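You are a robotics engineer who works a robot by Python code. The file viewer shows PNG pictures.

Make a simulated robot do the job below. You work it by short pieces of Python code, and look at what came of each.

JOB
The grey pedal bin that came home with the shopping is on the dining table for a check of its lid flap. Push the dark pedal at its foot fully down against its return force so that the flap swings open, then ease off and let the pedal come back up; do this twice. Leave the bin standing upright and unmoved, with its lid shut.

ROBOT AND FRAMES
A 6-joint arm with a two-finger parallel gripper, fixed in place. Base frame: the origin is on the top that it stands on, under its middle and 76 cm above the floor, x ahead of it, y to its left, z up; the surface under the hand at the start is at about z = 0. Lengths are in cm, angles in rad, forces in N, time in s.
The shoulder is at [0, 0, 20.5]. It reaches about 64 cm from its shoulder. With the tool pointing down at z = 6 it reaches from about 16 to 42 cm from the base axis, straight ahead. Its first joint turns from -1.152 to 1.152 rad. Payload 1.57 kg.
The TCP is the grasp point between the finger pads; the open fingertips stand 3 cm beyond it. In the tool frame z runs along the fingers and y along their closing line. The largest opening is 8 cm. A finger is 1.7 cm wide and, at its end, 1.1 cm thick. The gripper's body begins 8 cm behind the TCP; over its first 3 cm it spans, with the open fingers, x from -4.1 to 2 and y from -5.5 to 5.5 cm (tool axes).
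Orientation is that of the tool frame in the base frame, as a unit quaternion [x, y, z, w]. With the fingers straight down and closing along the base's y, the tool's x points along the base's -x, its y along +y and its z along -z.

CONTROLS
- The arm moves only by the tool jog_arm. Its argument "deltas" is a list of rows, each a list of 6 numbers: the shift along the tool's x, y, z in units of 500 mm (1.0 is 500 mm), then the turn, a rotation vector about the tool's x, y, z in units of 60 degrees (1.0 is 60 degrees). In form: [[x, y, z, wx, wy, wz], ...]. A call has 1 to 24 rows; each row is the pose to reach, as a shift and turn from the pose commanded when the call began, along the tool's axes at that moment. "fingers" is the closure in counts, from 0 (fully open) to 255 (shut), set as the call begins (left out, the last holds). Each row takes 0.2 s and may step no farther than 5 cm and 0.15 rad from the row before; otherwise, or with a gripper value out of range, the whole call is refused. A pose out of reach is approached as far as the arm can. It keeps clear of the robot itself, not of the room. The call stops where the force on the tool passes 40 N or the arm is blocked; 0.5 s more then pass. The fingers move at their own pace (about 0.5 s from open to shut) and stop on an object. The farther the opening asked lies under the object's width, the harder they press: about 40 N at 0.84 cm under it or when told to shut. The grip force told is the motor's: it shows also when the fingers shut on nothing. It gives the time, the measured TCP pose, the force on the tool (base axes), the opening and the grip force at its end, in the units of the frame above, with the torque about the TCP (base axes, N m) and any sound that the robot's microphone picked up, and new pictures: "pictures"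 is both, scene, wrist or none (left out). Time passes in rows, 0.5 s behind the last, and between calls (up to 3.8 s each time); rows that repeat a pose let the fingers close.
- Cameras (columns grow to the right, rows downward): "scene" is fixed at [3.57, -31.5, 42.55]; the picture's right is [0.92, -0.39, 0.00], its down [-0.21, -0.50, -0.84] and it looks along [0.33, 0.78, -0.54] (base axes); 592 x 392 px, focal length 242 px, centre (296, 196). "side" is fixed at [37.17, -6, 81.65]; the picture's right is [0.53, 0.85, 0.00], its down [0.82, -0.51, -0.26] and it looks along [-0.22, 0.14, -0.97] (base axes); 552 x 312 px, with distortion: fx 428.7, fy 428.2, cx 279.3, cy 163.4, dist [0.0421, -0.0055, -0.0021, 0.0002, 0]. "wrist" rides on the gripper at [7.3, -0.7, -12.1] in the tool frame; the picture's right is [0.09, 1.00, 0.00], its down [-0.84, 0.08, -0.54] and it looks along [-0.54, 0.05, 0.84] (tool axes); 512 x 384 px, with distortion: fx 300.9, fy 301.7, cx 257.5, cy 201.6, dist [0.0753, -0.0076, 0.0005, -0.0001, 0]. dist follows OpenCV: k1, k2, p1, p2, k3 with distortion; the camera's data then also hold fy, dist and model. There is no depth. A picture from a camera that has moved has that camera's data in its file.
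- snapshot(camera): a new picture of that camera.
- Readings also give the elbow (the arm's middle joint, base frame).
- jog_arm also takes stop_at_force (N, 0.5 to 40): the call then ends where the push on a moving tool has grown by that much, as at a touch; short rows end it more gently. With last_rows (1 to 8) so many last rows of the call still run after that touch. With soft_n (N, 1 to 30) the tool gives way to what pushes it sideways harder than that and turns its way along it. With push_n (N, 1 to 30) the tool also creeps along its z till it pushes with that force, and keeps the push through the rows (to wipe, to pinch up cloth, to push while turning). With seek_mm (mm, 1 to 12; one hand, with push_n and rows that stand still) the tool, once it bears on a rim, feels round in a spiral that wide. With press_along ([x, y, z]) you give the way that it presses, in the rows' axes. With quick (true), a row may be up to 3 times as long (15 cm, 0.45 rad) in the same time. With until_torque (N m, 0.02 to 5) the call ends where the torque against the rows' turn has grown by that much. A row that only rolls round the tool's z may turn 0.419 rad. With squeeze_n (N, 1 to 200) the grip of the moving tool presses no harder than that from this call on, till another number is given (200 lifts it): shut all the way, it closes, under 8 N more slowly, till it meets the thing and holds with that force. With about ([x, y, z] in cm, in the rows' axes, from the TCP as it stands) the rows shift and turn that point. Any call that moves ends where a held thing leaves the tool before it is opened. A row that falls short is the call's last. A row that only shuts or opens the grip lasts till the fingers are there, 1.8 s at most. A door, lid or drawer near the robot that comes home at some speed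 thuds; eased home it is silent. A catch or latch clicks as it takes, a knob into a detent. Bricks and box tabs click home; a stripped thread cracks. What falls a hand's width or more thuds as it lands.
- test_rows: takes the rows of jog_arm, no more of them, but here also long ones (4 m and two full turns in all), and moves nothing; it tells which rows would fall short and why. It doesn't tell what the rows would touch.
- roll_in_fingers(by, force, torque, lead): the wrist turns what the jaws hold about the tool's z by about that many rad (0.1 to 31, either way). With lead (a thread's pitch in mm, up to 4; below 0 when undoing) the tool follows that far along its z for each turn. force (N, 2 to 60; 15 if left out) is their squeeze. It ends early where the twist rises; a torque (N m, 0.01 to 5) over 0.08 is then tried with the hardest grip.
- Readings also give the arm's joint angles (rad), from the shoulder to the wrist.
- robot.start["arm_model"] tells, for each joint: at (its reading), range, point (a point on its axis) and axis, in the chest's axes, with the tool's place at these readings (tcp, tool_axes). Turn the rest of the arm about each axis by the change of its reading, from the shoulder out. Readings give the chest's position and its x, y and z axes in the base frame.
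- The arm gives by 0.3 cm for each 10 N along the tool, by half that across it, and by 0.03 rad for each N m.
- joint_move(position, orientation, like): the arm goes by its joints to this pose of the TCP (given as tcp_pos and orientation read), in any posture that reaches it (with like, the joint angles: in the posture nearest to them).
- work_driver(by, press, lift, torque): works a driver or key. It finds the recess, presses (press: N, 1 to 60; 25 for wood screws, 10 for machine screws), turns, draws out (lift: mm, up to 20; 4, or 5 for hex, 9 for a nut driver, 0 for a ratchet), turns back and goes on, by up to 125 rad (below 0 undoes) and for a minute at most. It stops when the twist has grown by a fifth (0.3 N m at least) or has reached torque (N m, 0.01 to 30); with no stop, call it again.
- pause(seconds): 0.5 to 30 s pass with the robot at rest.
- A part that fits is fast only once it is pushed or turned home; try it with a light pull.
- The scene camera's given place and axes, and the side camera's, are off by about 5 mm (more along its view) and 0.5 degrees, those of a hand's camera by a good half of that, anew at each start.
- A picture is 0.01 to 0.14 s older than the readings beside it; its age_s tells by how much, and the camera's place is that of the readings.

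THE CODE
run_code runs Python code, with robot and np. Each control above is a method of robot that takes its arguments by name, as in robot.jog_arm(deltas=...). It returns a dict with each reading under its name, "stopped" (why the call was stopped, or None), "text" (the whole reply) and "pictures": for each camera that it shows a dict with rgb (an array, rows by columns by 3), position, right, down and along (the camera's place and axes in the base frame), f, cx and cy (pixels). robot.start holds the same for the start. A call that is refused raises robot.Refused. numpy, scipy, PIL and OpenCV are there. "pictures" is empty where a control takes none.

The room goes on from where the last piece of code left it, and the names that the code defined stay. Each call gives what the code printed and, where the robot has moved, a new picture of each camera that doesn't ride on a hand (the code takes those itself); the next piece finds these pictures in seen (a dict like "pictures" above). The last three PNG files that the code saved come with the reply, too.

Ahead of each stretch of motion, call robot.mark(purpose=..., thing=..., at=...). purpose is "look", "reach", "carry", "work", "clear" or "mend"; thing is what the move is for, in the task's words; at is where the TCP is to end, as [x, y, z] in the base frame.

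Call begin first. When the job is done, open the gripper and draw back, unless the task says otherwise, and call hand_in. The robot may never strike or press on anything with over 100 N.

Request:
begin()

```text
The code runs in /workdir/runs/start0.
clock: 0.0
tcp_pos: [21.77, 17.53, 20.47]
orientation: [0.001, 1.0, -0.001, 0.001]
wrist_force: [0.0, -0.4, -0.8]
torque: [-0.05, -0.04, -0.05]
gripper_width: 8.02
finger_force: 0.1
joint angles: [-0.824, 0.267, 0.0, 1.419, 0.0, 1.456, 0.824]
elbow: [5.64, 5.85, 41.98]
chest position: [0.03, 0.07, 20.35]
chest axes: [[1.0, -0.0002, 0.0], [0.0002, 1.0, 0.0], [0.0, 0.0, 1.0]]
at 0 s; pictures: scene, side
```

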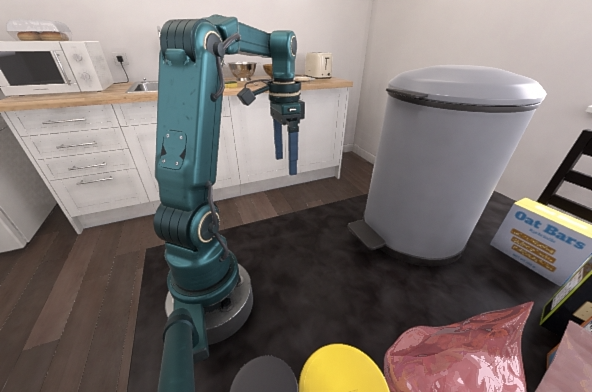

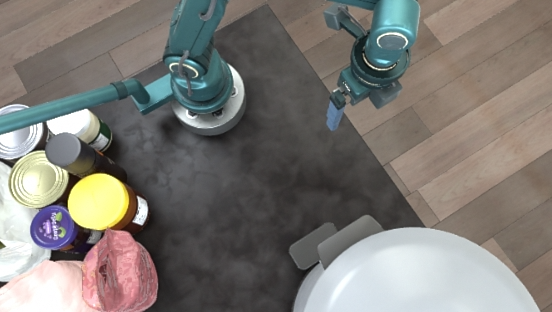

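```python
from PIL import Image
import cv2
print(robot.start.keys())
print(robot.start['arm_model'])
P={}
for c in ['scene','side','wrist']:
    r=robot.snapshot(camera=c)
    p=r['pictures'][c]; P[c]=p
    print(c,{k:v for k,v in p.items() if k!='rgb'})
Image.fromarray(P['scene']['rgb']).crop((320,160,480,290)).resize((1280,1040),Image.BICUBIC).save('a.png')
Image.fromarray(P['side']['rgb']).crop((260,190,420,312)).resize((1280,976),Image.BICUBIC).save('b.png')
Image.fromarray(P['wrist']['rgb']).resize((1024,768),Image.BICUBIC).save('c.png')
```

```text
dict_keys(['stopped', 'text', 'clock', 'tcp_pos', 'orientation', 'wrist_force', 'torque', 'gripper_width', 'finger_force', 'joint angles', 'elbow', 'chest position', 'chest axes', 'pictures', 'arm_model'])
{'at': [-0.82345, 0.26634, 0.0, 1.41895, 0.0, 1.4556, 0.82449], 'range': [[-1.11701, 1.11701], [-1.46608, 2.05949], [0.0, 0.0], [0.03491, 2.56563], [-2.86234, 2.86234], [-2.00713, 2.00713], [-3.00197, 3.00197]], 'point': [[0.0, 0.0, -10.5], [0.0, 0.0, 0.0], [1.22, 1.31, 6.57], [5.6, 6.04, 21.26], [9.95, 10.74, 22.89], [21.79, 17.57, 21.39], [21.79, 17.57, 15.49]], 'axis': [[0.0, 0.0, -1.0], [-0.7335, 0.6797, 0.0], [0.0, 0.0, 0.0], [-0.7335, 0.6797, 0.0], [0.6753, 0.7287, -0.1142], [-0.7335, 0.6797, 0.0], [0.0004, 0.0005, -1.0]], 'slides': [False, False, False, False, False, False, False], 'tcp': [21.8, 17.58, -0.01], 'tool_axes': [[-1.0, 0.0011, -0.0004], [0.0011, 1.0, 0.0005], [0.0004, 0.0005, -1.0]]}
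scene {'position': array([  3.57, -31.5 ,  42.55]), 'right': array([ 0.9214, -0.3886,  0.    ]), 'down': array([-0.2097, -0.4974, -0.8418]), 'along': array([ 0.3271,  0.7756, -0.5398]), 'f': 241.8, 'cx': 296.0, 'cy': 196.0, 'age_s': 0.038}
side {'position': array([37.17, -6.  , 81.65]), 'right': array([0.5289, 0.8487, 0.    ]), 'down': array([ 0.8199, -0.511 , -0.2584]), 'along': array([-0.2193,  0.1367, -0.966 ]), 'f': 428.7, 'cx': 279.3, 'cy': 163.4, 'fy': 428.2, 'dist': array([ 0.0421, -0.0055, -0.0021,  0.0002,  0.    ]), 'model': 'radial', 'age_s': 0.037}
wrist {'position': array([14.5 , 16.99, 32.62]), 'right': array([-0.0912,  0.9959,  0.0012]), 'down': array([0.8373, 0.076 , 0.5415]), 'along': array([ 0.5391,  0.0503, -0.8407]), 'f': 300.9, 'cx': 257.5, 'cy': 201.6, 'fy': 301.7, 'dist': array([ 0.0753, -0.0076,  0.0005, -0.0001,  0.    ]), 'model': 'radial', 'age_s': 0.043}
at 0 s; pictures: a.png, b.png, c.png
```

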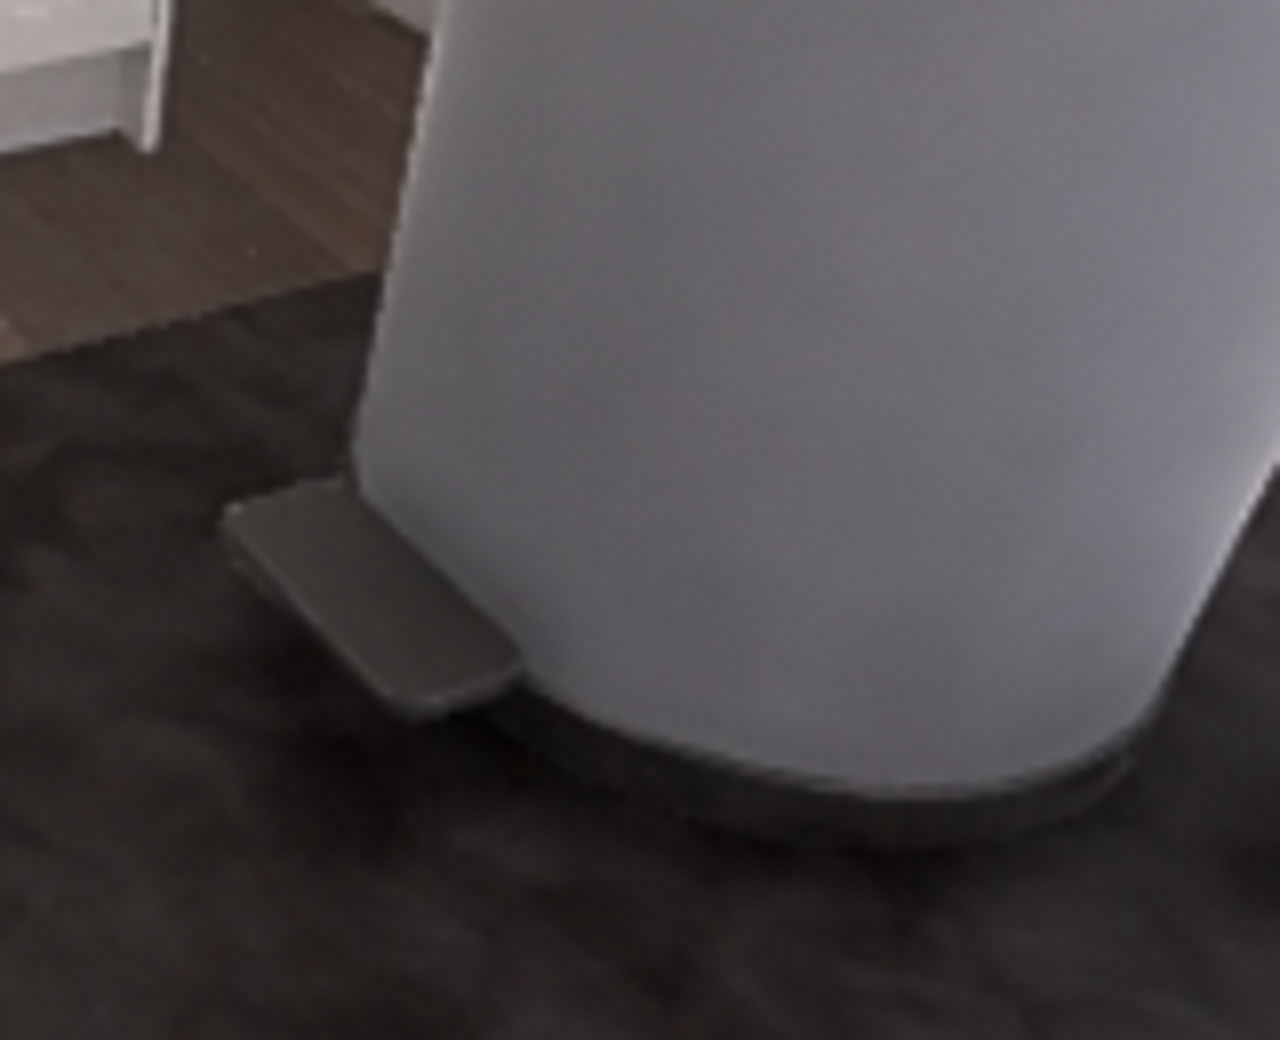

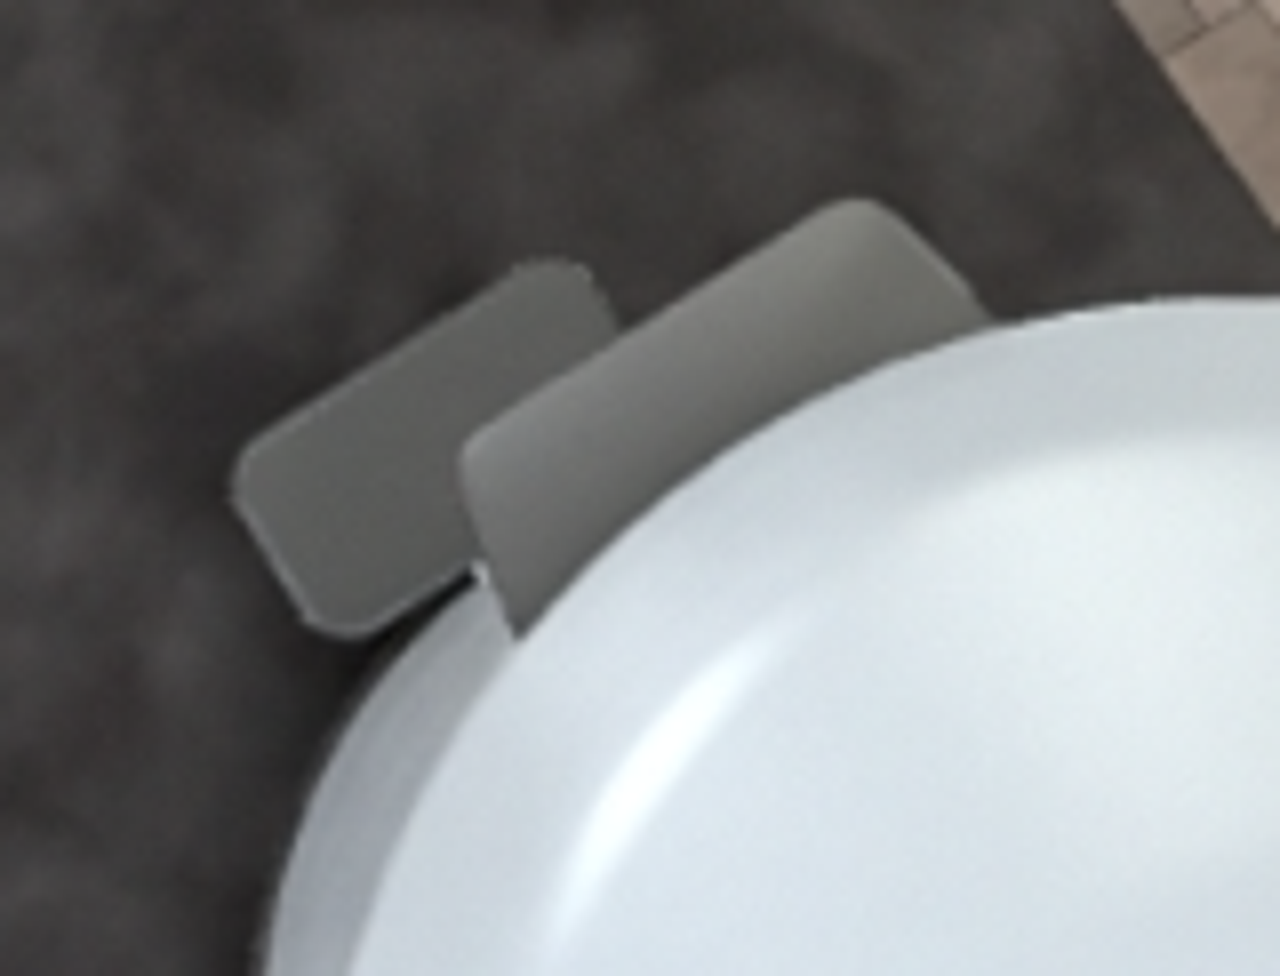

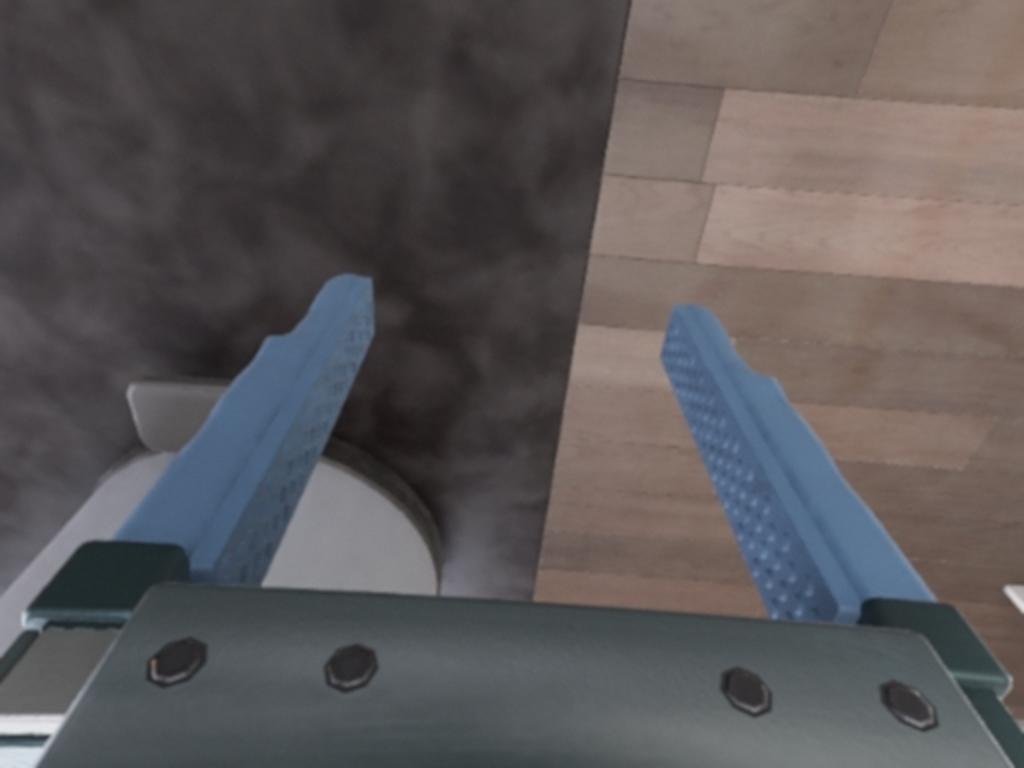

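```python
def ray(p,u,v):
    K=np.array([[p['f'],0,p['cx']],[0,p.get('fy',p['f']),p['cy']],[0,0,1]])
    d=np.array(p.get('dist',np.zeros(5)),float)
    x,y=cv2.undistortPoints(np.array([[[u,v]]],float),K,d)[0,0]
    r=x*np.array(p['right'])+y*np.array(p['down'])+np.array(p['along'])
    return np.array(p['position'],float),r/np.linalg.norm(r)
def atz(p,u,v,z):
    o,r=ray(p,u,v); return o+r*(z-o[2])/r[2]
def tri(*rs):
    A=np.zeros((3,3));b=np.zeros(3)
    for o,r in rs:
        M=np.eye(3)-np.outer(r,r);A+=M;b+=M@o
    X=np.linalg.solve(A,b)
    return X,[round(float(np.linalg.norm(np.cross(X-o,r))),2) for o,r in rs]
def proj(p,X):
    X=np.atleast_2d(X)-p['position']
    c=np.stack([X@p['right'],X@p['down'],X@p['along']],1)
    K=np.array([[p['f'],0,p['cx']],[0,p.get('fy',p['f']),p['cy']],[0,0,1]])
    return cv2.projectPoints(c,np.zeros(3),np.zeros(3),K,np.array(p.get('dist',np.zeros(5)),float))[0][:,0]
sc=lambda x,y:ray(P['scene'],320+x/8-.5,160+y/8-.5)
sd=lambda x,y:ray(P['side'],260+x/8-.5,190+y/8-.5)
wr=lambda x,y:ray(P['wrist'],x/2-.5,y/2-.5)
np.set_printoptions(precision=2,suppress=True)
print('front right',tri(sc(412,708),sd(238,478)), tri(sc(412,708),sd(238,478),wr(130,387)))
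print('front left',tri(sc(226,514),sd(558,260)))
print('back right',tri(sc(522,660),sd(335,635)),tri(sc(522,660),sd(335,635),wr(148,447)))
Image.fromarray(P['scene']['rgb']).crop((340,40,580,290)).resize((1200,1250),Image.BICUBIC).save('a.png')
Image.fromarray(P['side']['rgb']).resize((1656,936),Image.BICUBIC).save('b.png')
Image.fromarray(P['scene']['rgb']).crop((130,0,370,250)).resize((1200,1250),Image.BICUBIC).save('c.png')
```

```text
front right (array([33.98, -1.97,  3.84]), [0.12, 0.12]) (array([33.85, -2.08,  3.95]), [0.14, 0.21, 0.21])
front left (array([33.67,  6.78,  4.23]), [0.03, 0.03])
back right (array([37.91, -1.91,  4.1 ]), [0.02, 0.02]) (array([37.79, -2.  ,  4.13]), [0.08, 0.15, 0.21])
at 0 s; pictures: a.png, b.png, c.png
```

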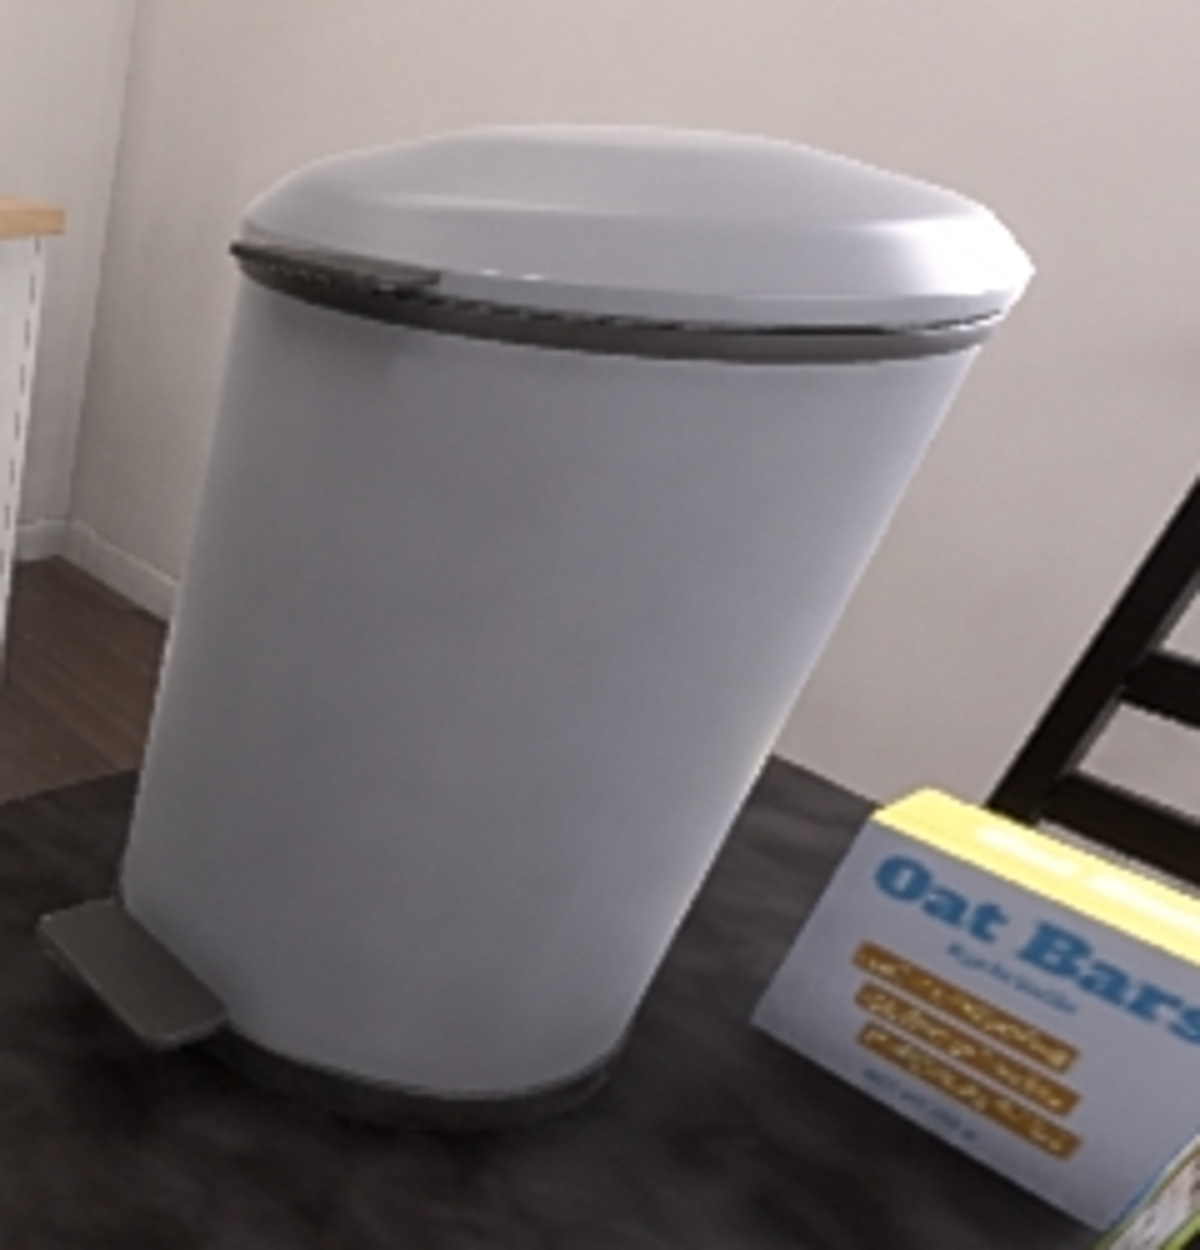

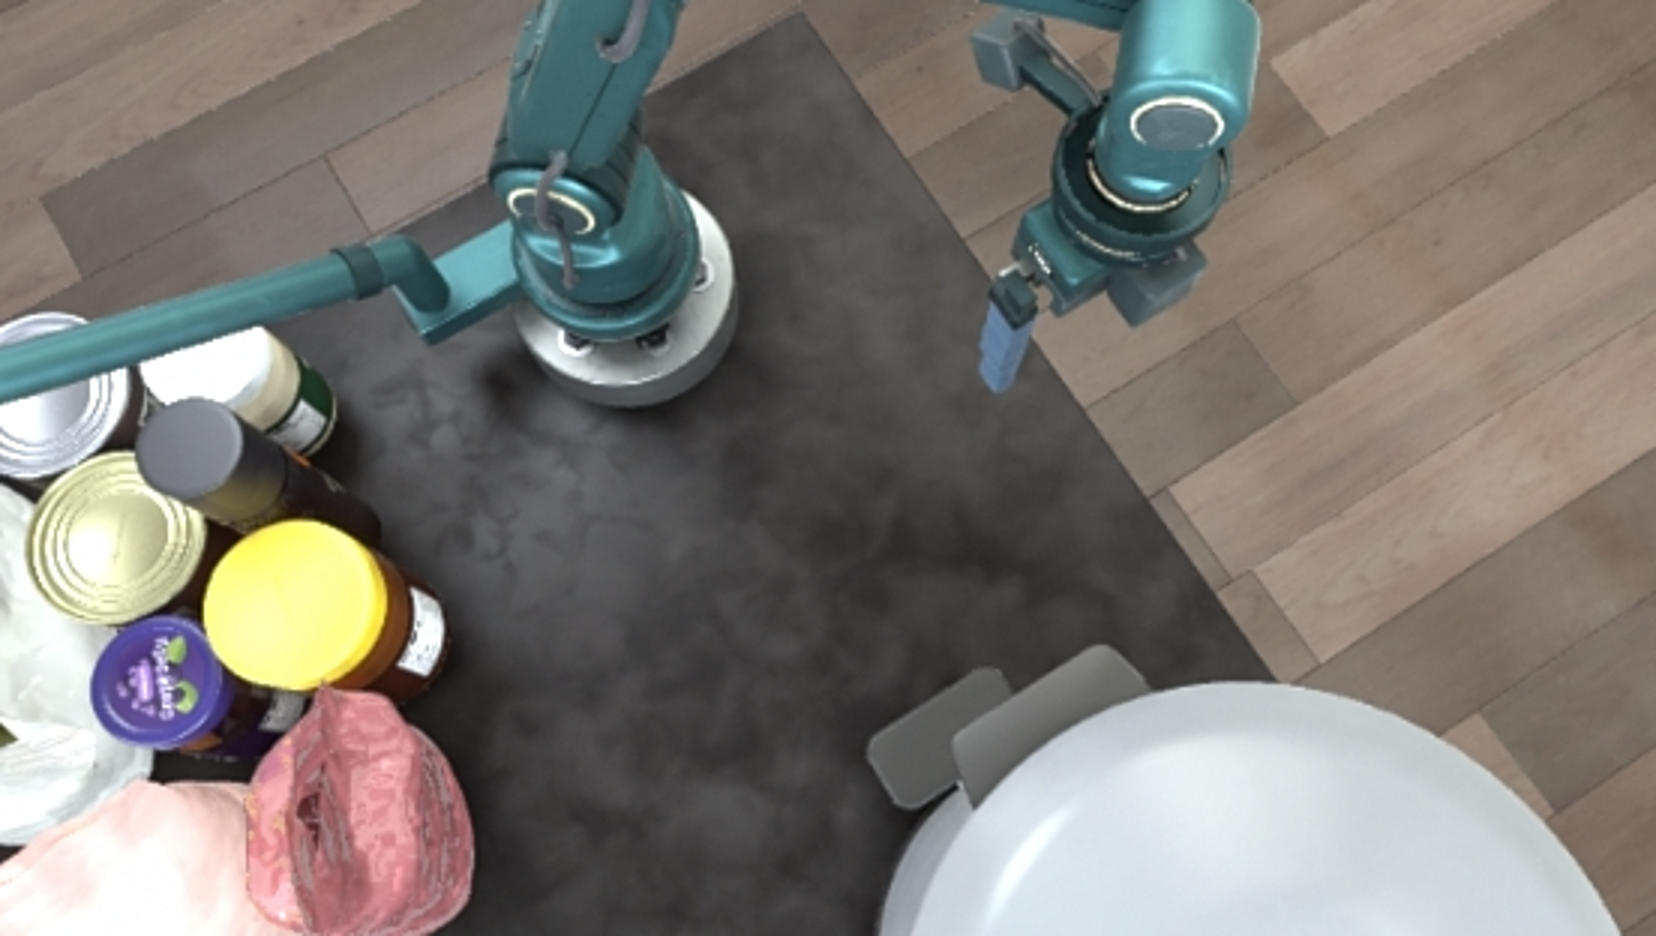

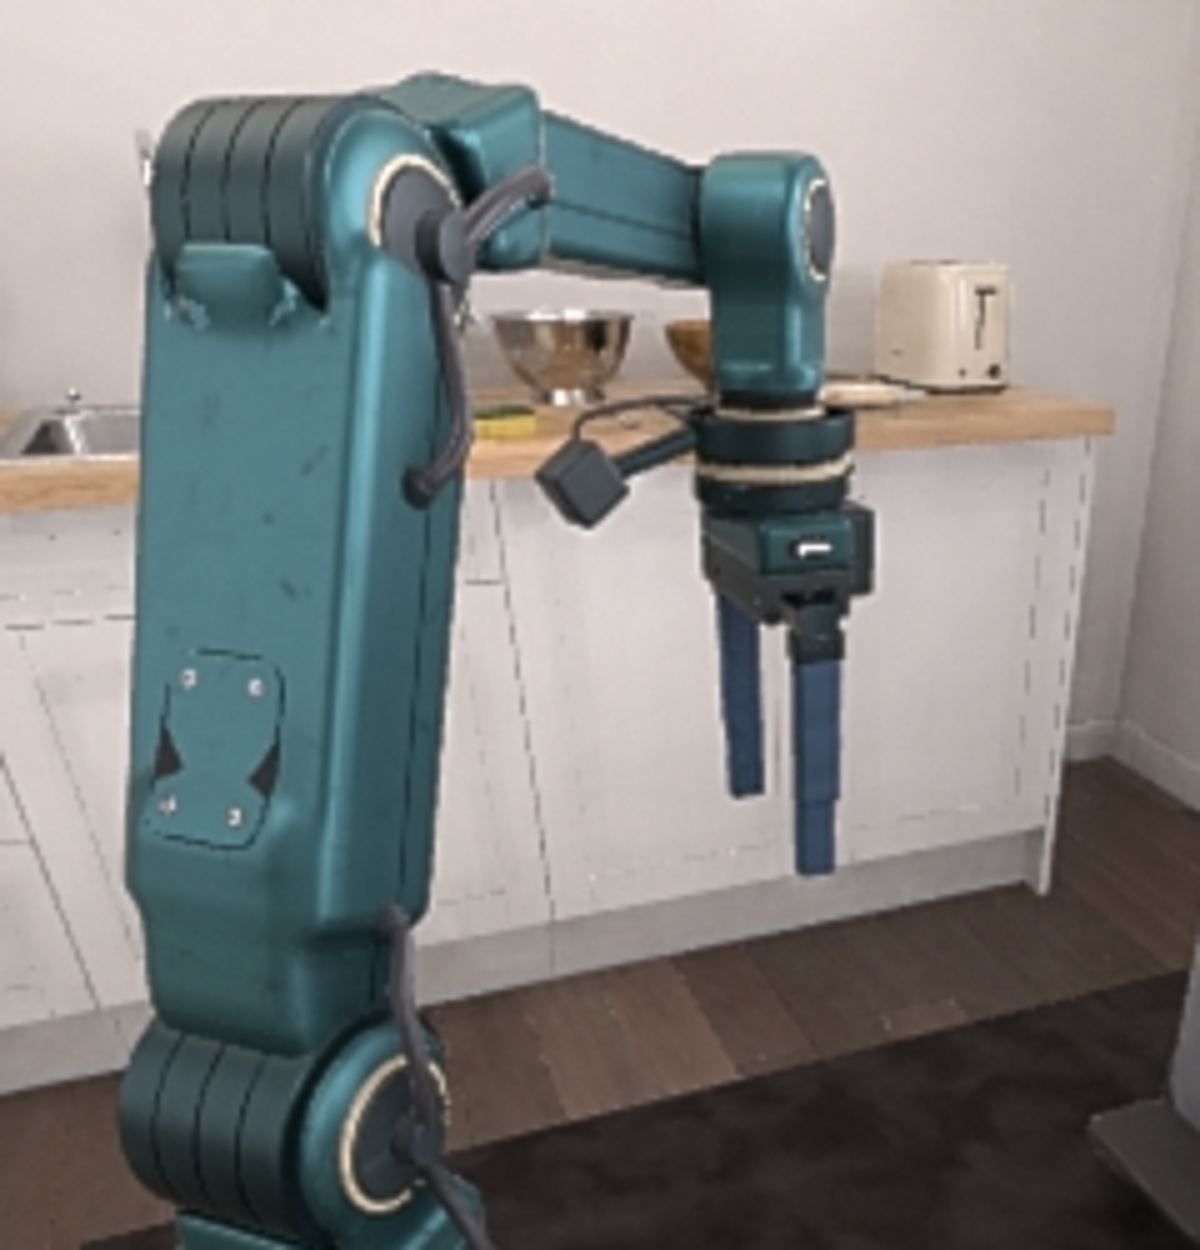

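```python
sc5=lambda x,y:ray(P['scene'],340+x/5-.5,40+y/5-.5)
print('tab FR',tri(sc5(385,287),sd(463,450)))
print('tab FL',tri(sc5(232,247),sd(855,197)))
print('tab BR',tri(sc5(440,273),sd(520,640)))
for pt in [(250,442),(525,262),(590,272),(620,330),(232,495),(305,620),(360,636),(475,562)]:
    print(pt,atz(P['side'],260+pt[0]/8-.5,190+pt[1]/8-.5,4.05))
# lid outline
for z in [33,34,35]:
    pts=np.array([atz(P['side'],x/3-.5,y/3-.5,z)[:2] for x,y in [(912,935),(975,808),(1060,735),(1150,692),(1240,681),(1340,695),(1440,738),(1540,820),(1620,935)]])
    A=np.c_[2*pts,np.ones(len(pts))];s=np.linalg.lstsq(A,(pts**2).sum(1),rcond=None)[0]
    print(z,s[:2],np.sqrt(s[2]+s[0]**2+s[1]**2))
print(robot.start['text'])
```

```text
tab FR (array([36.75, -1.09, 35.12]), [0.39, 0.39])
tab FL (array([36.54,  5.47, 35.33]), [0.1, 0.1])
tab BR (array([38.96, -1.56, 35.4 ]), [0.04, 0.04])
(250, 442) [33.39 -1.24  4.05]
(525, 262) [33.28  6.18  4.05]
(590, 272) [34.25  7.29  4.05]
(620, 330) [35.68  7.14  4.05]
(232, 495) [34.15 -2.2   4.05]
(305, 620) [37.28 -2.27  4.05]
(360, 636) [38.2  -1.43  4.05]
(475, 562) [38.21  1.58  4.05]
33 [51.52  2.82] 13.156416671846618
34 [51.23  2.64] 12.88598672997909
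35 [50.93  2.46] 12.615556788111407
clock: 0.0
tcp_pos: [21.77, 17.53, 20.47]
orientation: [0.001, 1.0, -0.001, 0.001]
wrist_force: [0.0, -0.4, -0.8]
torque: [-0.05, -0.04, -0.05]
gripper_width: 8.02
finger_force: 0.1
joint angles: [-0.824, 0.267, 0.0, 1.419, 0.0, 1.456, 0.824]
elbow: [5.64, 5.85, 41.98]
chest position: [0.03, 0.07, 20.35]
chest axes: [[1.0, -0.0002, 0.0], [0.0002, 1.0, 0.0], [0.0, 0.0, 1.0]]
at 0 s; pictures: none, as the robot has not moved
```

```python
from scipy.spatial.transform import Rotation as Rot, Slerp
cmd_p=np.array(robot.start['tcp_pos'],float); cmd_R=Rot.from_quat(robot.start['orientation'])
def rows(poses):
    return [list(cmd_R.inv().apply(p-cmd_p)/50)+list((cmd_R.inv()*R).as_rotvec()/(np.pi/3)) for p,R in poses]
def line(p1,R1,n,smooth=True):
    t=np.arange(1,n+1)/n
    s=(1-np.cos(np.pi*t))/2 if smooth else t
    sl=Slerp([0,1],Rot.concatenate([cmd_R,R1]))
    return [(cmd_p+(p1-cmd_p)*k,sl(min(k,1.0))) for k in s]
def go(poses,**kw):
    global cmd_p,cmd_R
    r=robot.jog_arm(deltas=[[float(v) for v in x] for x in rows(poses)],**kw)
    cmd_p,cmd_R=poses[-1][0].copy(),poses[-1][1]
    return r
th=np.radians(15)
zt=np.array([np.sin(th),0,-np.cos(th)]); yt=np.array([0,1.,0]); xt=np.cross(yt,zt)
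Rp=Rot.from_matrix(np.c_[xt,yt,zt])
hover=np.array([35.6,2.45,5.8])-3*zt
poses=line(hover,Rp,11)
t=robot.test_rows(deltas=[[float(v) for v in x] for x in rows(poses+[(hover-[0,0,4.8],Rp)])])
print(hover,t['text'])
```

```text
[34.82  2.45  8.7 ] every row is in reach
at 0 s; pictures: scene, side
```

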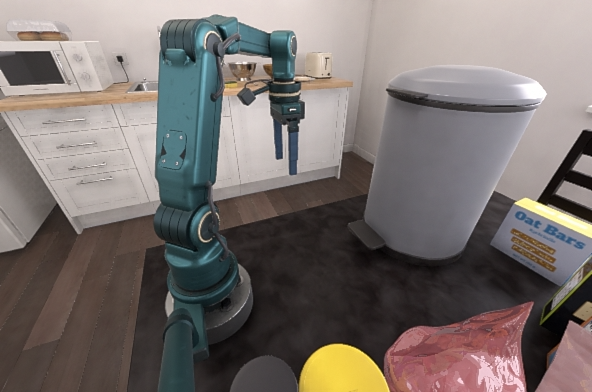

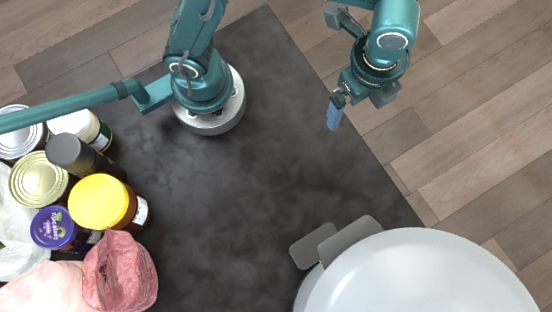

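```python
robot.mark(purpose="reach",thing="dark pedal of the grey pedal bin",at=[float(v) for v in hover])
r=go(poses,fingers=255,pictures="both")
print(r['text'])
H=r['pictures']
Image.fromarray(H['wrist']['rgb']).resize((1024,768),Image.BICUBIC).save('a.png')
Image.fromarray(H['scene']['rgb']).crop((240,40,560,290)).resize((1280,1000),Image.BICUBIC).save('b.png')
```

```text
clock: 2.6
tcp_pos: [34.88, 2.54, 8.67]
orientation: [-0.001, 0.991, 0.003, 0.13]
wrist_force: [-0.7, 0.2, 0.3]
torque: [0.02, 0.03, 0.02]
gripper_width: 0.0
finger_force: 30.3
joint angles: [-0.218, 0.482, 0.0, 1.784, -0.086, 0.623, 0.278]
elbow: [12.31, 2.39, 39.75]
joints allow a turn about the tool's z of: [2.618, -3.316]
chest position: [0.03, 0.07, 20.35]
chest axes: [[1.0, 0.0, 0.0], [0.0, 1.0, 0.0], [0.0, 0.0, 1.0]]
at 3 s; pictures: scene, side, a.png, b.png
```

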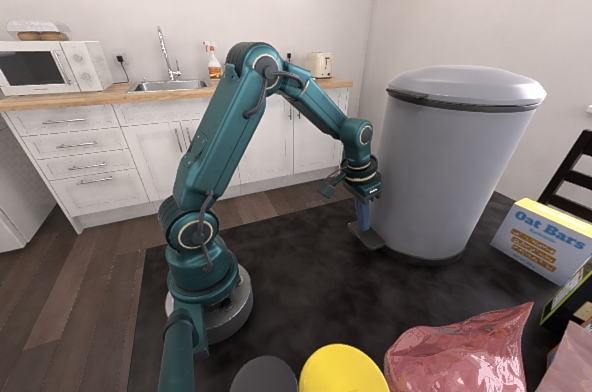

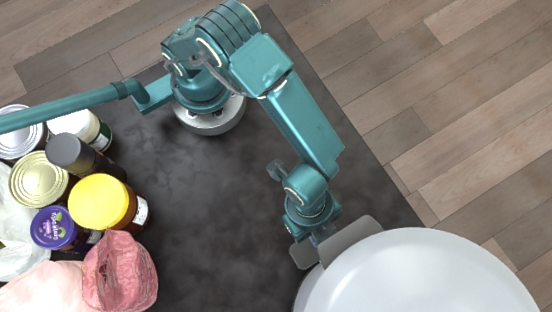

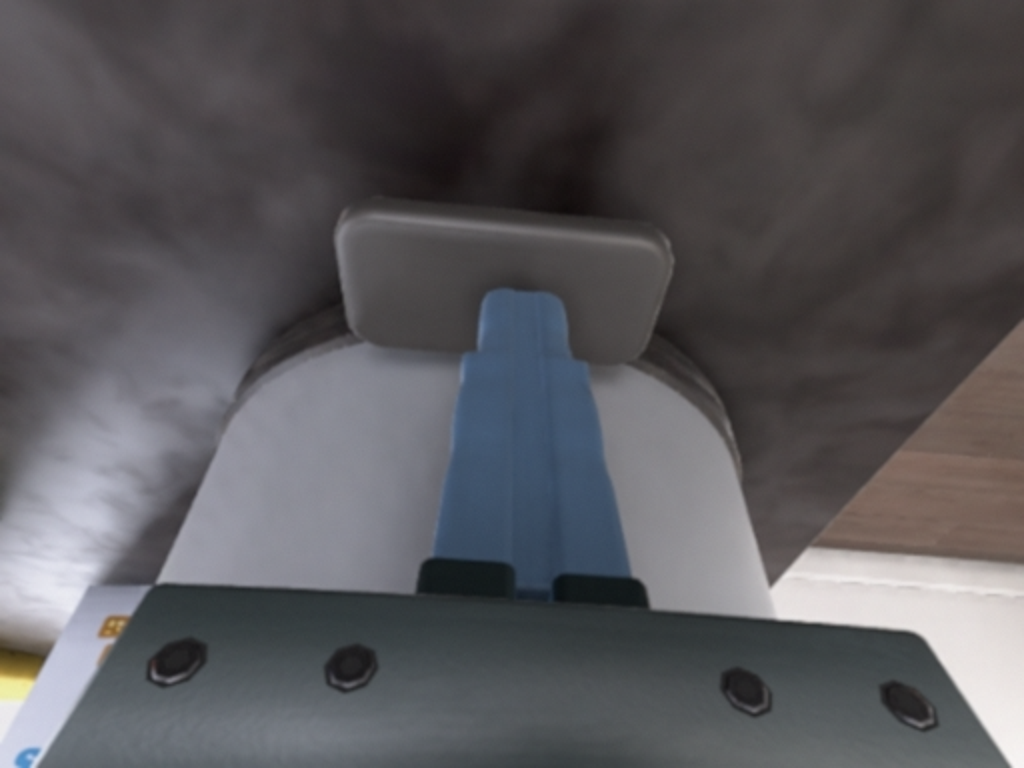

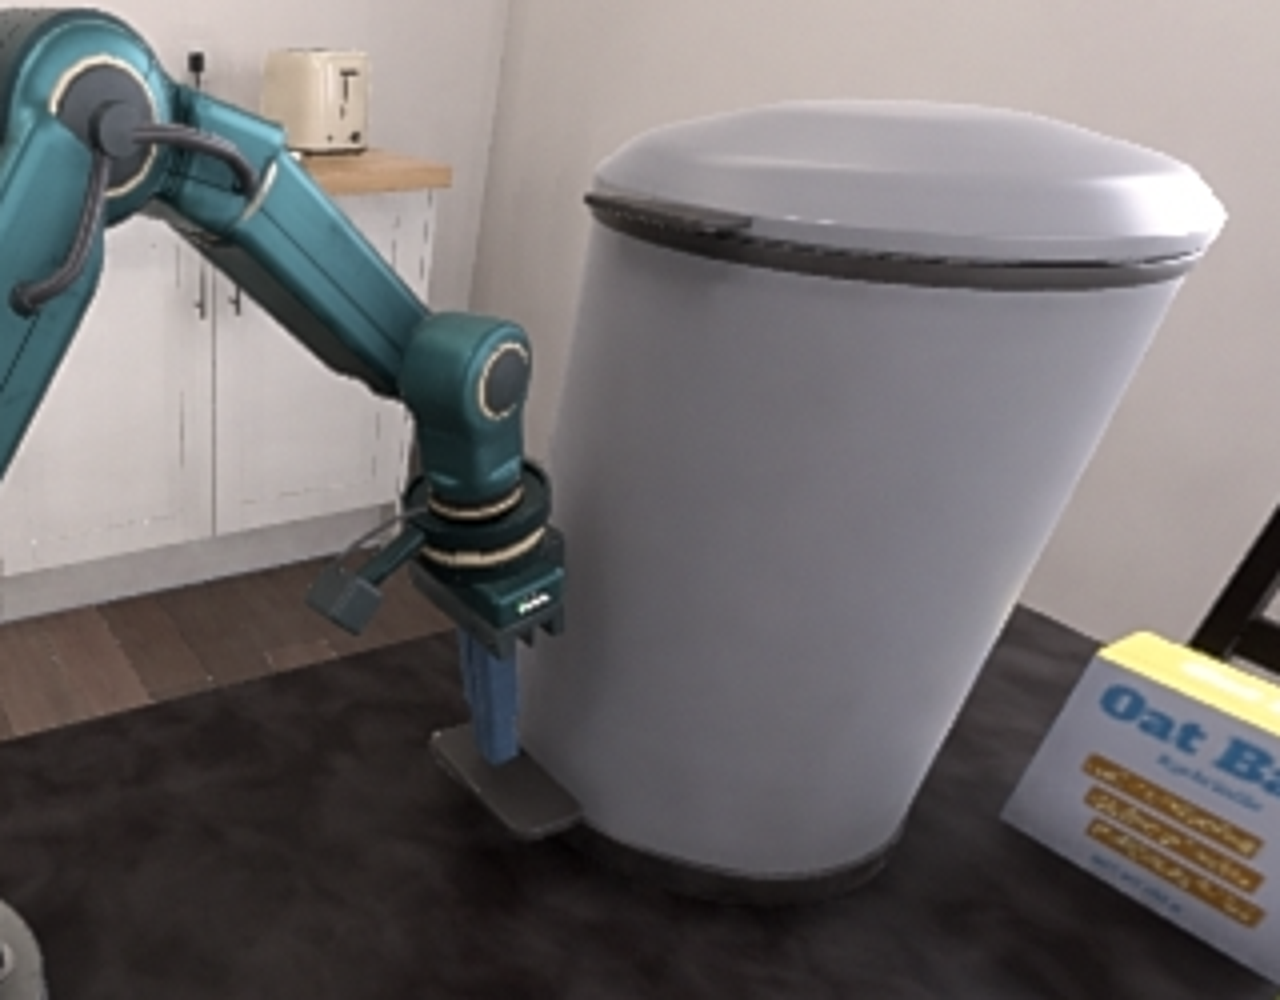

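```python
w2=lambda x,y:ray(H['wrist'],x/2-.5,y/2-.5)
print(tri(w2(345,222),sd(238,478),sc(412,708)))
print(tri(w2(664,250),sd(558,260),sc(226,514)))
print(tri(w2(358,338),sd(335,635),sc(522,660)))
for pt in [(370,214),(500,226),(645,240),(338,245),(672,268),(380,346),(615,364)]:
    print(pt,atz(H['wrist'],pt[0]/2-.5,pt[1]/2-.5,4.05))
```

```text
(array([33.87, -2.11,  3.97]), [0.21, 0.23, 0.1])
(array([33.62,  6.6 ,  4.24]), [0.29, 0.2, 0.11])
(array([37.78, -2.08,  4.22]), [0.26, 0.22, 0.05])
(370, 214) [33.38 -1.58  4.05]
(500, 226) [33.36  1.84  4.05]
(645, 240) [33.39  5.76  4.05]
(338, 245) [34.42 -2.53  4.05]
(672, 268) [34.19  6.73  4.05]
(380, 346) [38.05 -1.68  4.05]
(615, 364) [38.    5.95  4.05]
at 3 s; pictures: none, as the robot has not moved
```

```python
robot.mark(purpose="work",thing="dark pedal: first push down",at=[34.8,2.45,4.5])
r=go(line(np.array([hover[0],hover[1],5.6]),Rp,10,smooth=False),stop_at_force=25,pictures="both")
print(r['text'])
def show(r):
    H=r['pictures']
    Image.fromarray(H['wrist']['rgb']).resize((1024,768),Image.BICUBIC).save('a.png')
    Image.fromarray(H['scene']['rgb']).crop((272,0,592,290)).resize((1120,1015),Image.BICUBIC).save('b.png')
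show(r); r1=r
```

```text
clock: 5.3
tcp_pos: [34.79, 2.54, 6.02]
orientation: [-0.001, 0.992, 0.0, 0.13]
wrist_force: [-3.2, -3.5, 10.6]
torque: [-0.08, 0.1, -0.01]
gripper_width: 0.0
finger_force: 31.5
joint angles: [-0.222, 0.546, 0.0, 1.831, -0.113, 0.511, 0.309]
elbow: [13.9, 3.23, 38.8]
joints allow a turn about the tool's z of: [2.618, -3.316]
chest position: [0.03, 0.07, 20.35]
chest axes: [[1.0, 0.0, 0.0001], [0.0, 1.0, 0.0], [-0.0001, 0.0, 1.0]]
at 5 s; pictures: scene, side, a.png, b.png
```

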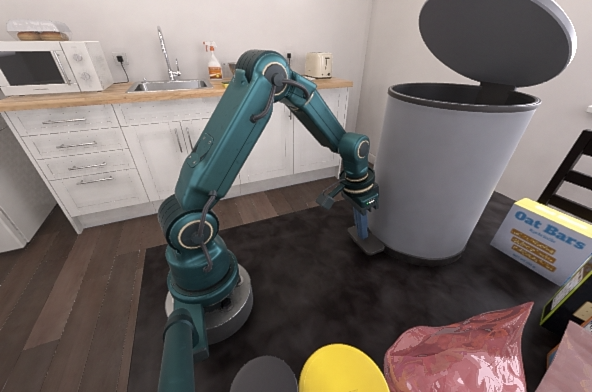

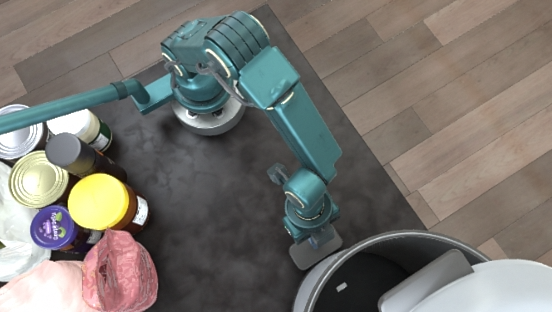

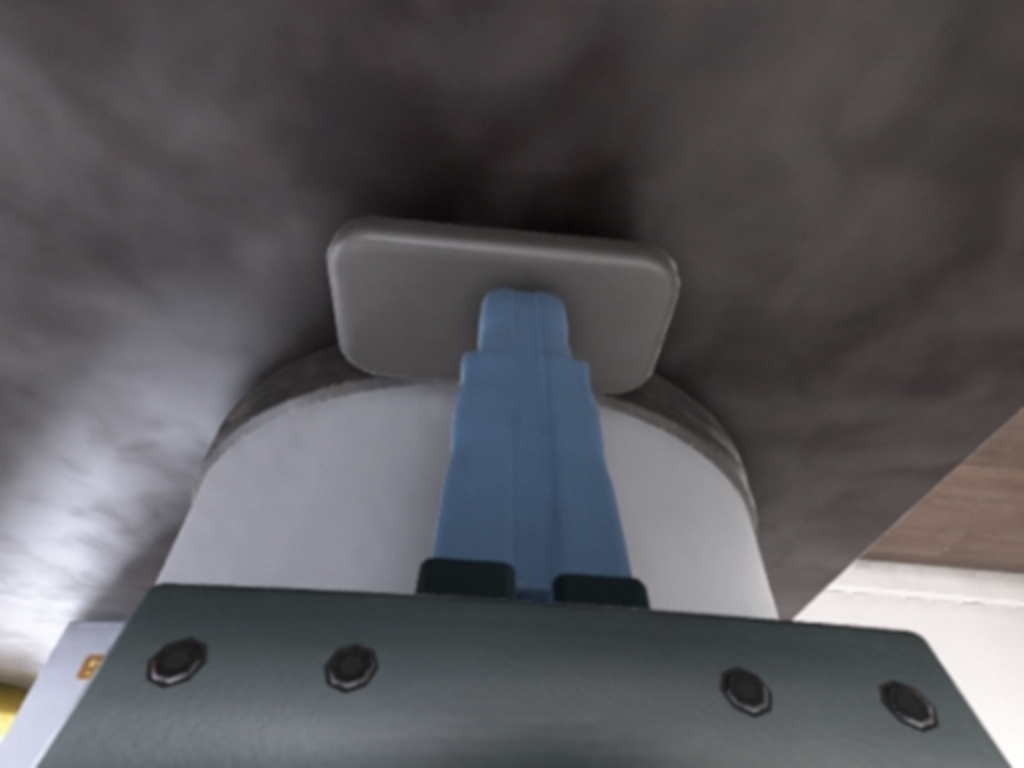

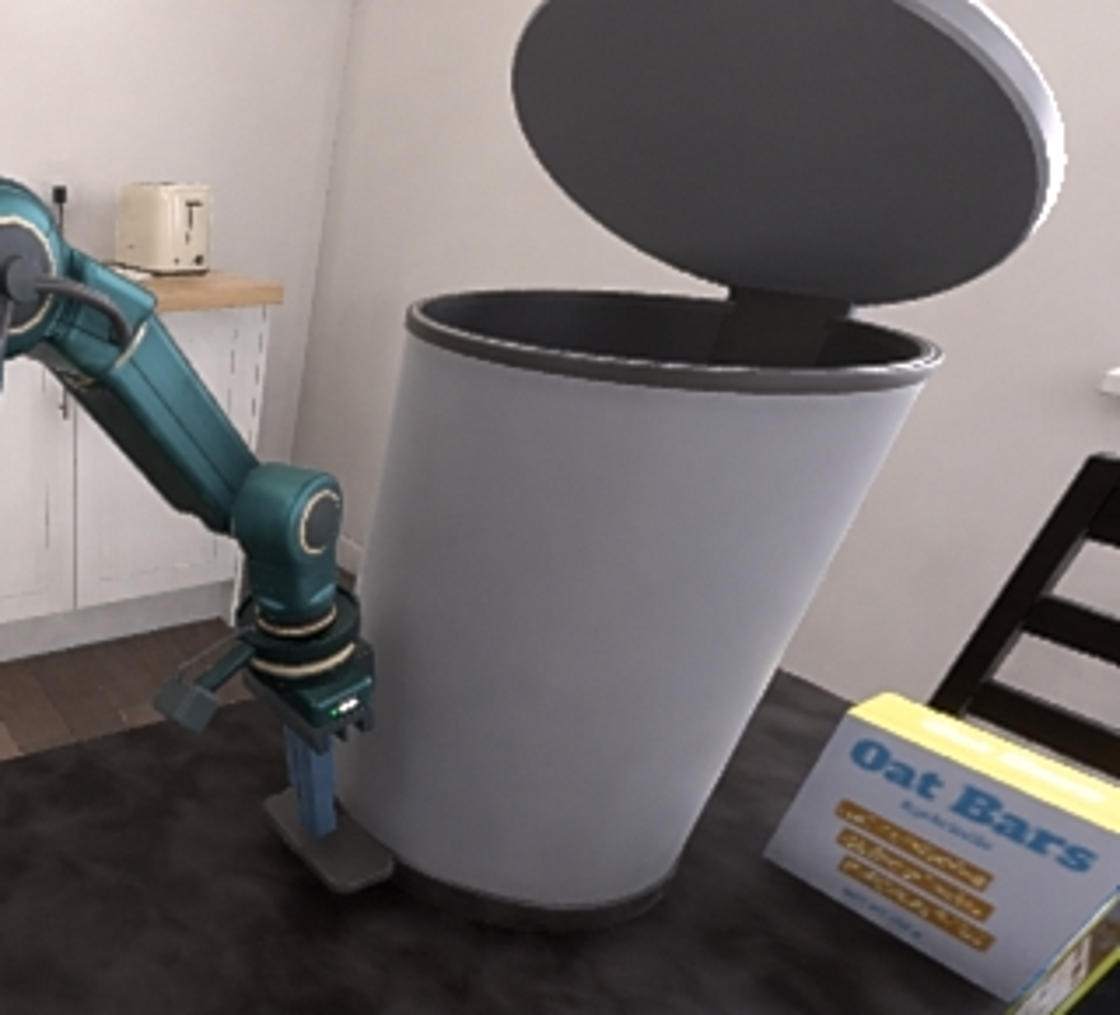

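```python
for a in range(0,95,10):
    ar=np.radians(a)
    print(a,proj(P['side'],np.array([[63.5-26.9*np.cos(ar),y,35.2+26.9*np.sin(ar)] for y in (-1.1,5.5)])).ravel())
s=robot.snapshot(camera='side'); print(s['text'])
Image.fromarray(s['pictures']['side']['rgb']).crop((272,172,552,312)).resize((1400,700),Image.BICUBIC).save('a.png')
```

```text
0 [315.56 248.14 366.55 215.48]
10 [321.88 248.55 378.37 212.3 ]
20 [334.91 257.38 398.21 216.4 ]
30 [357.06 277.99 428.73 230.75]
40 [391.73 315.16 473.59 259.55]
50 [443.53 375.6  537.56 308.65]
60 [518.27 468.07 626.19 385.58]
70 [621.4  601.6  743.62 497.95]
80 [750.82 776.19 884.73 646.31]
90 [ 880.9   960.51 1021.02  808.35]
taken
at 5 s; pictures: a.png
```

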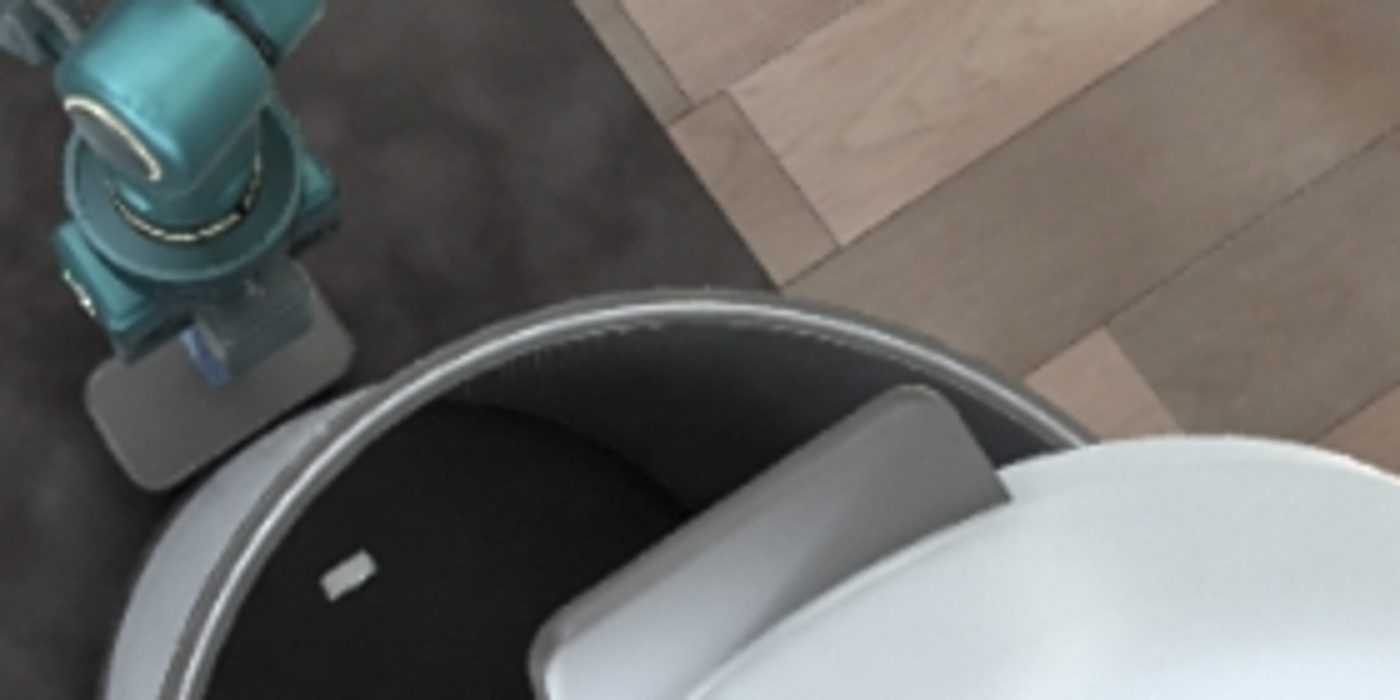

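```python
r=go(line(np.array([hover[0],hover[1],3.7]),Rp,13,smooth=False),stop_at_force=9,pictures="both")
print(r['stopped']);print(r['text'])
show(r); r2=r
```

```text
stopped in row 13: the force on the tool changed by as much as was asked; the commanded pose now lies on the row's line, as far along as the tool got
clock: 8.4
tcp_pos: [34.95, 2.59, 4.55]
orientation: [-0.001, 0.992, 0.002, 0.129]
wrist_force: [0.5, 0.3, 1.9]
torque: [-0.02, 0.01, -0.02]
gripper_width: 0.0
finger_force: 30.9
joint angles: [-0.218, 0.586, 0.0, 1.843, -0.115, 0.461, 0.312]
elbow: [13.85, 3.01, 38.33]
joints allow a turn about the tool's z of: [2.618, -3.316]
chest position: [0.03, 0.07, 20.35]
chest axes: [[1.0, 0.0, 0.0], [0.0, 1.0, 0.0], [0.0, 0.0, 1.0]]
heard: click
stopped in row 13: the force on the tool changed by as much as was asked; the commanded pose now lies on the row's line, as far along as the tool got
at 8 s; pictures: scene, side, a.png, b.png
```

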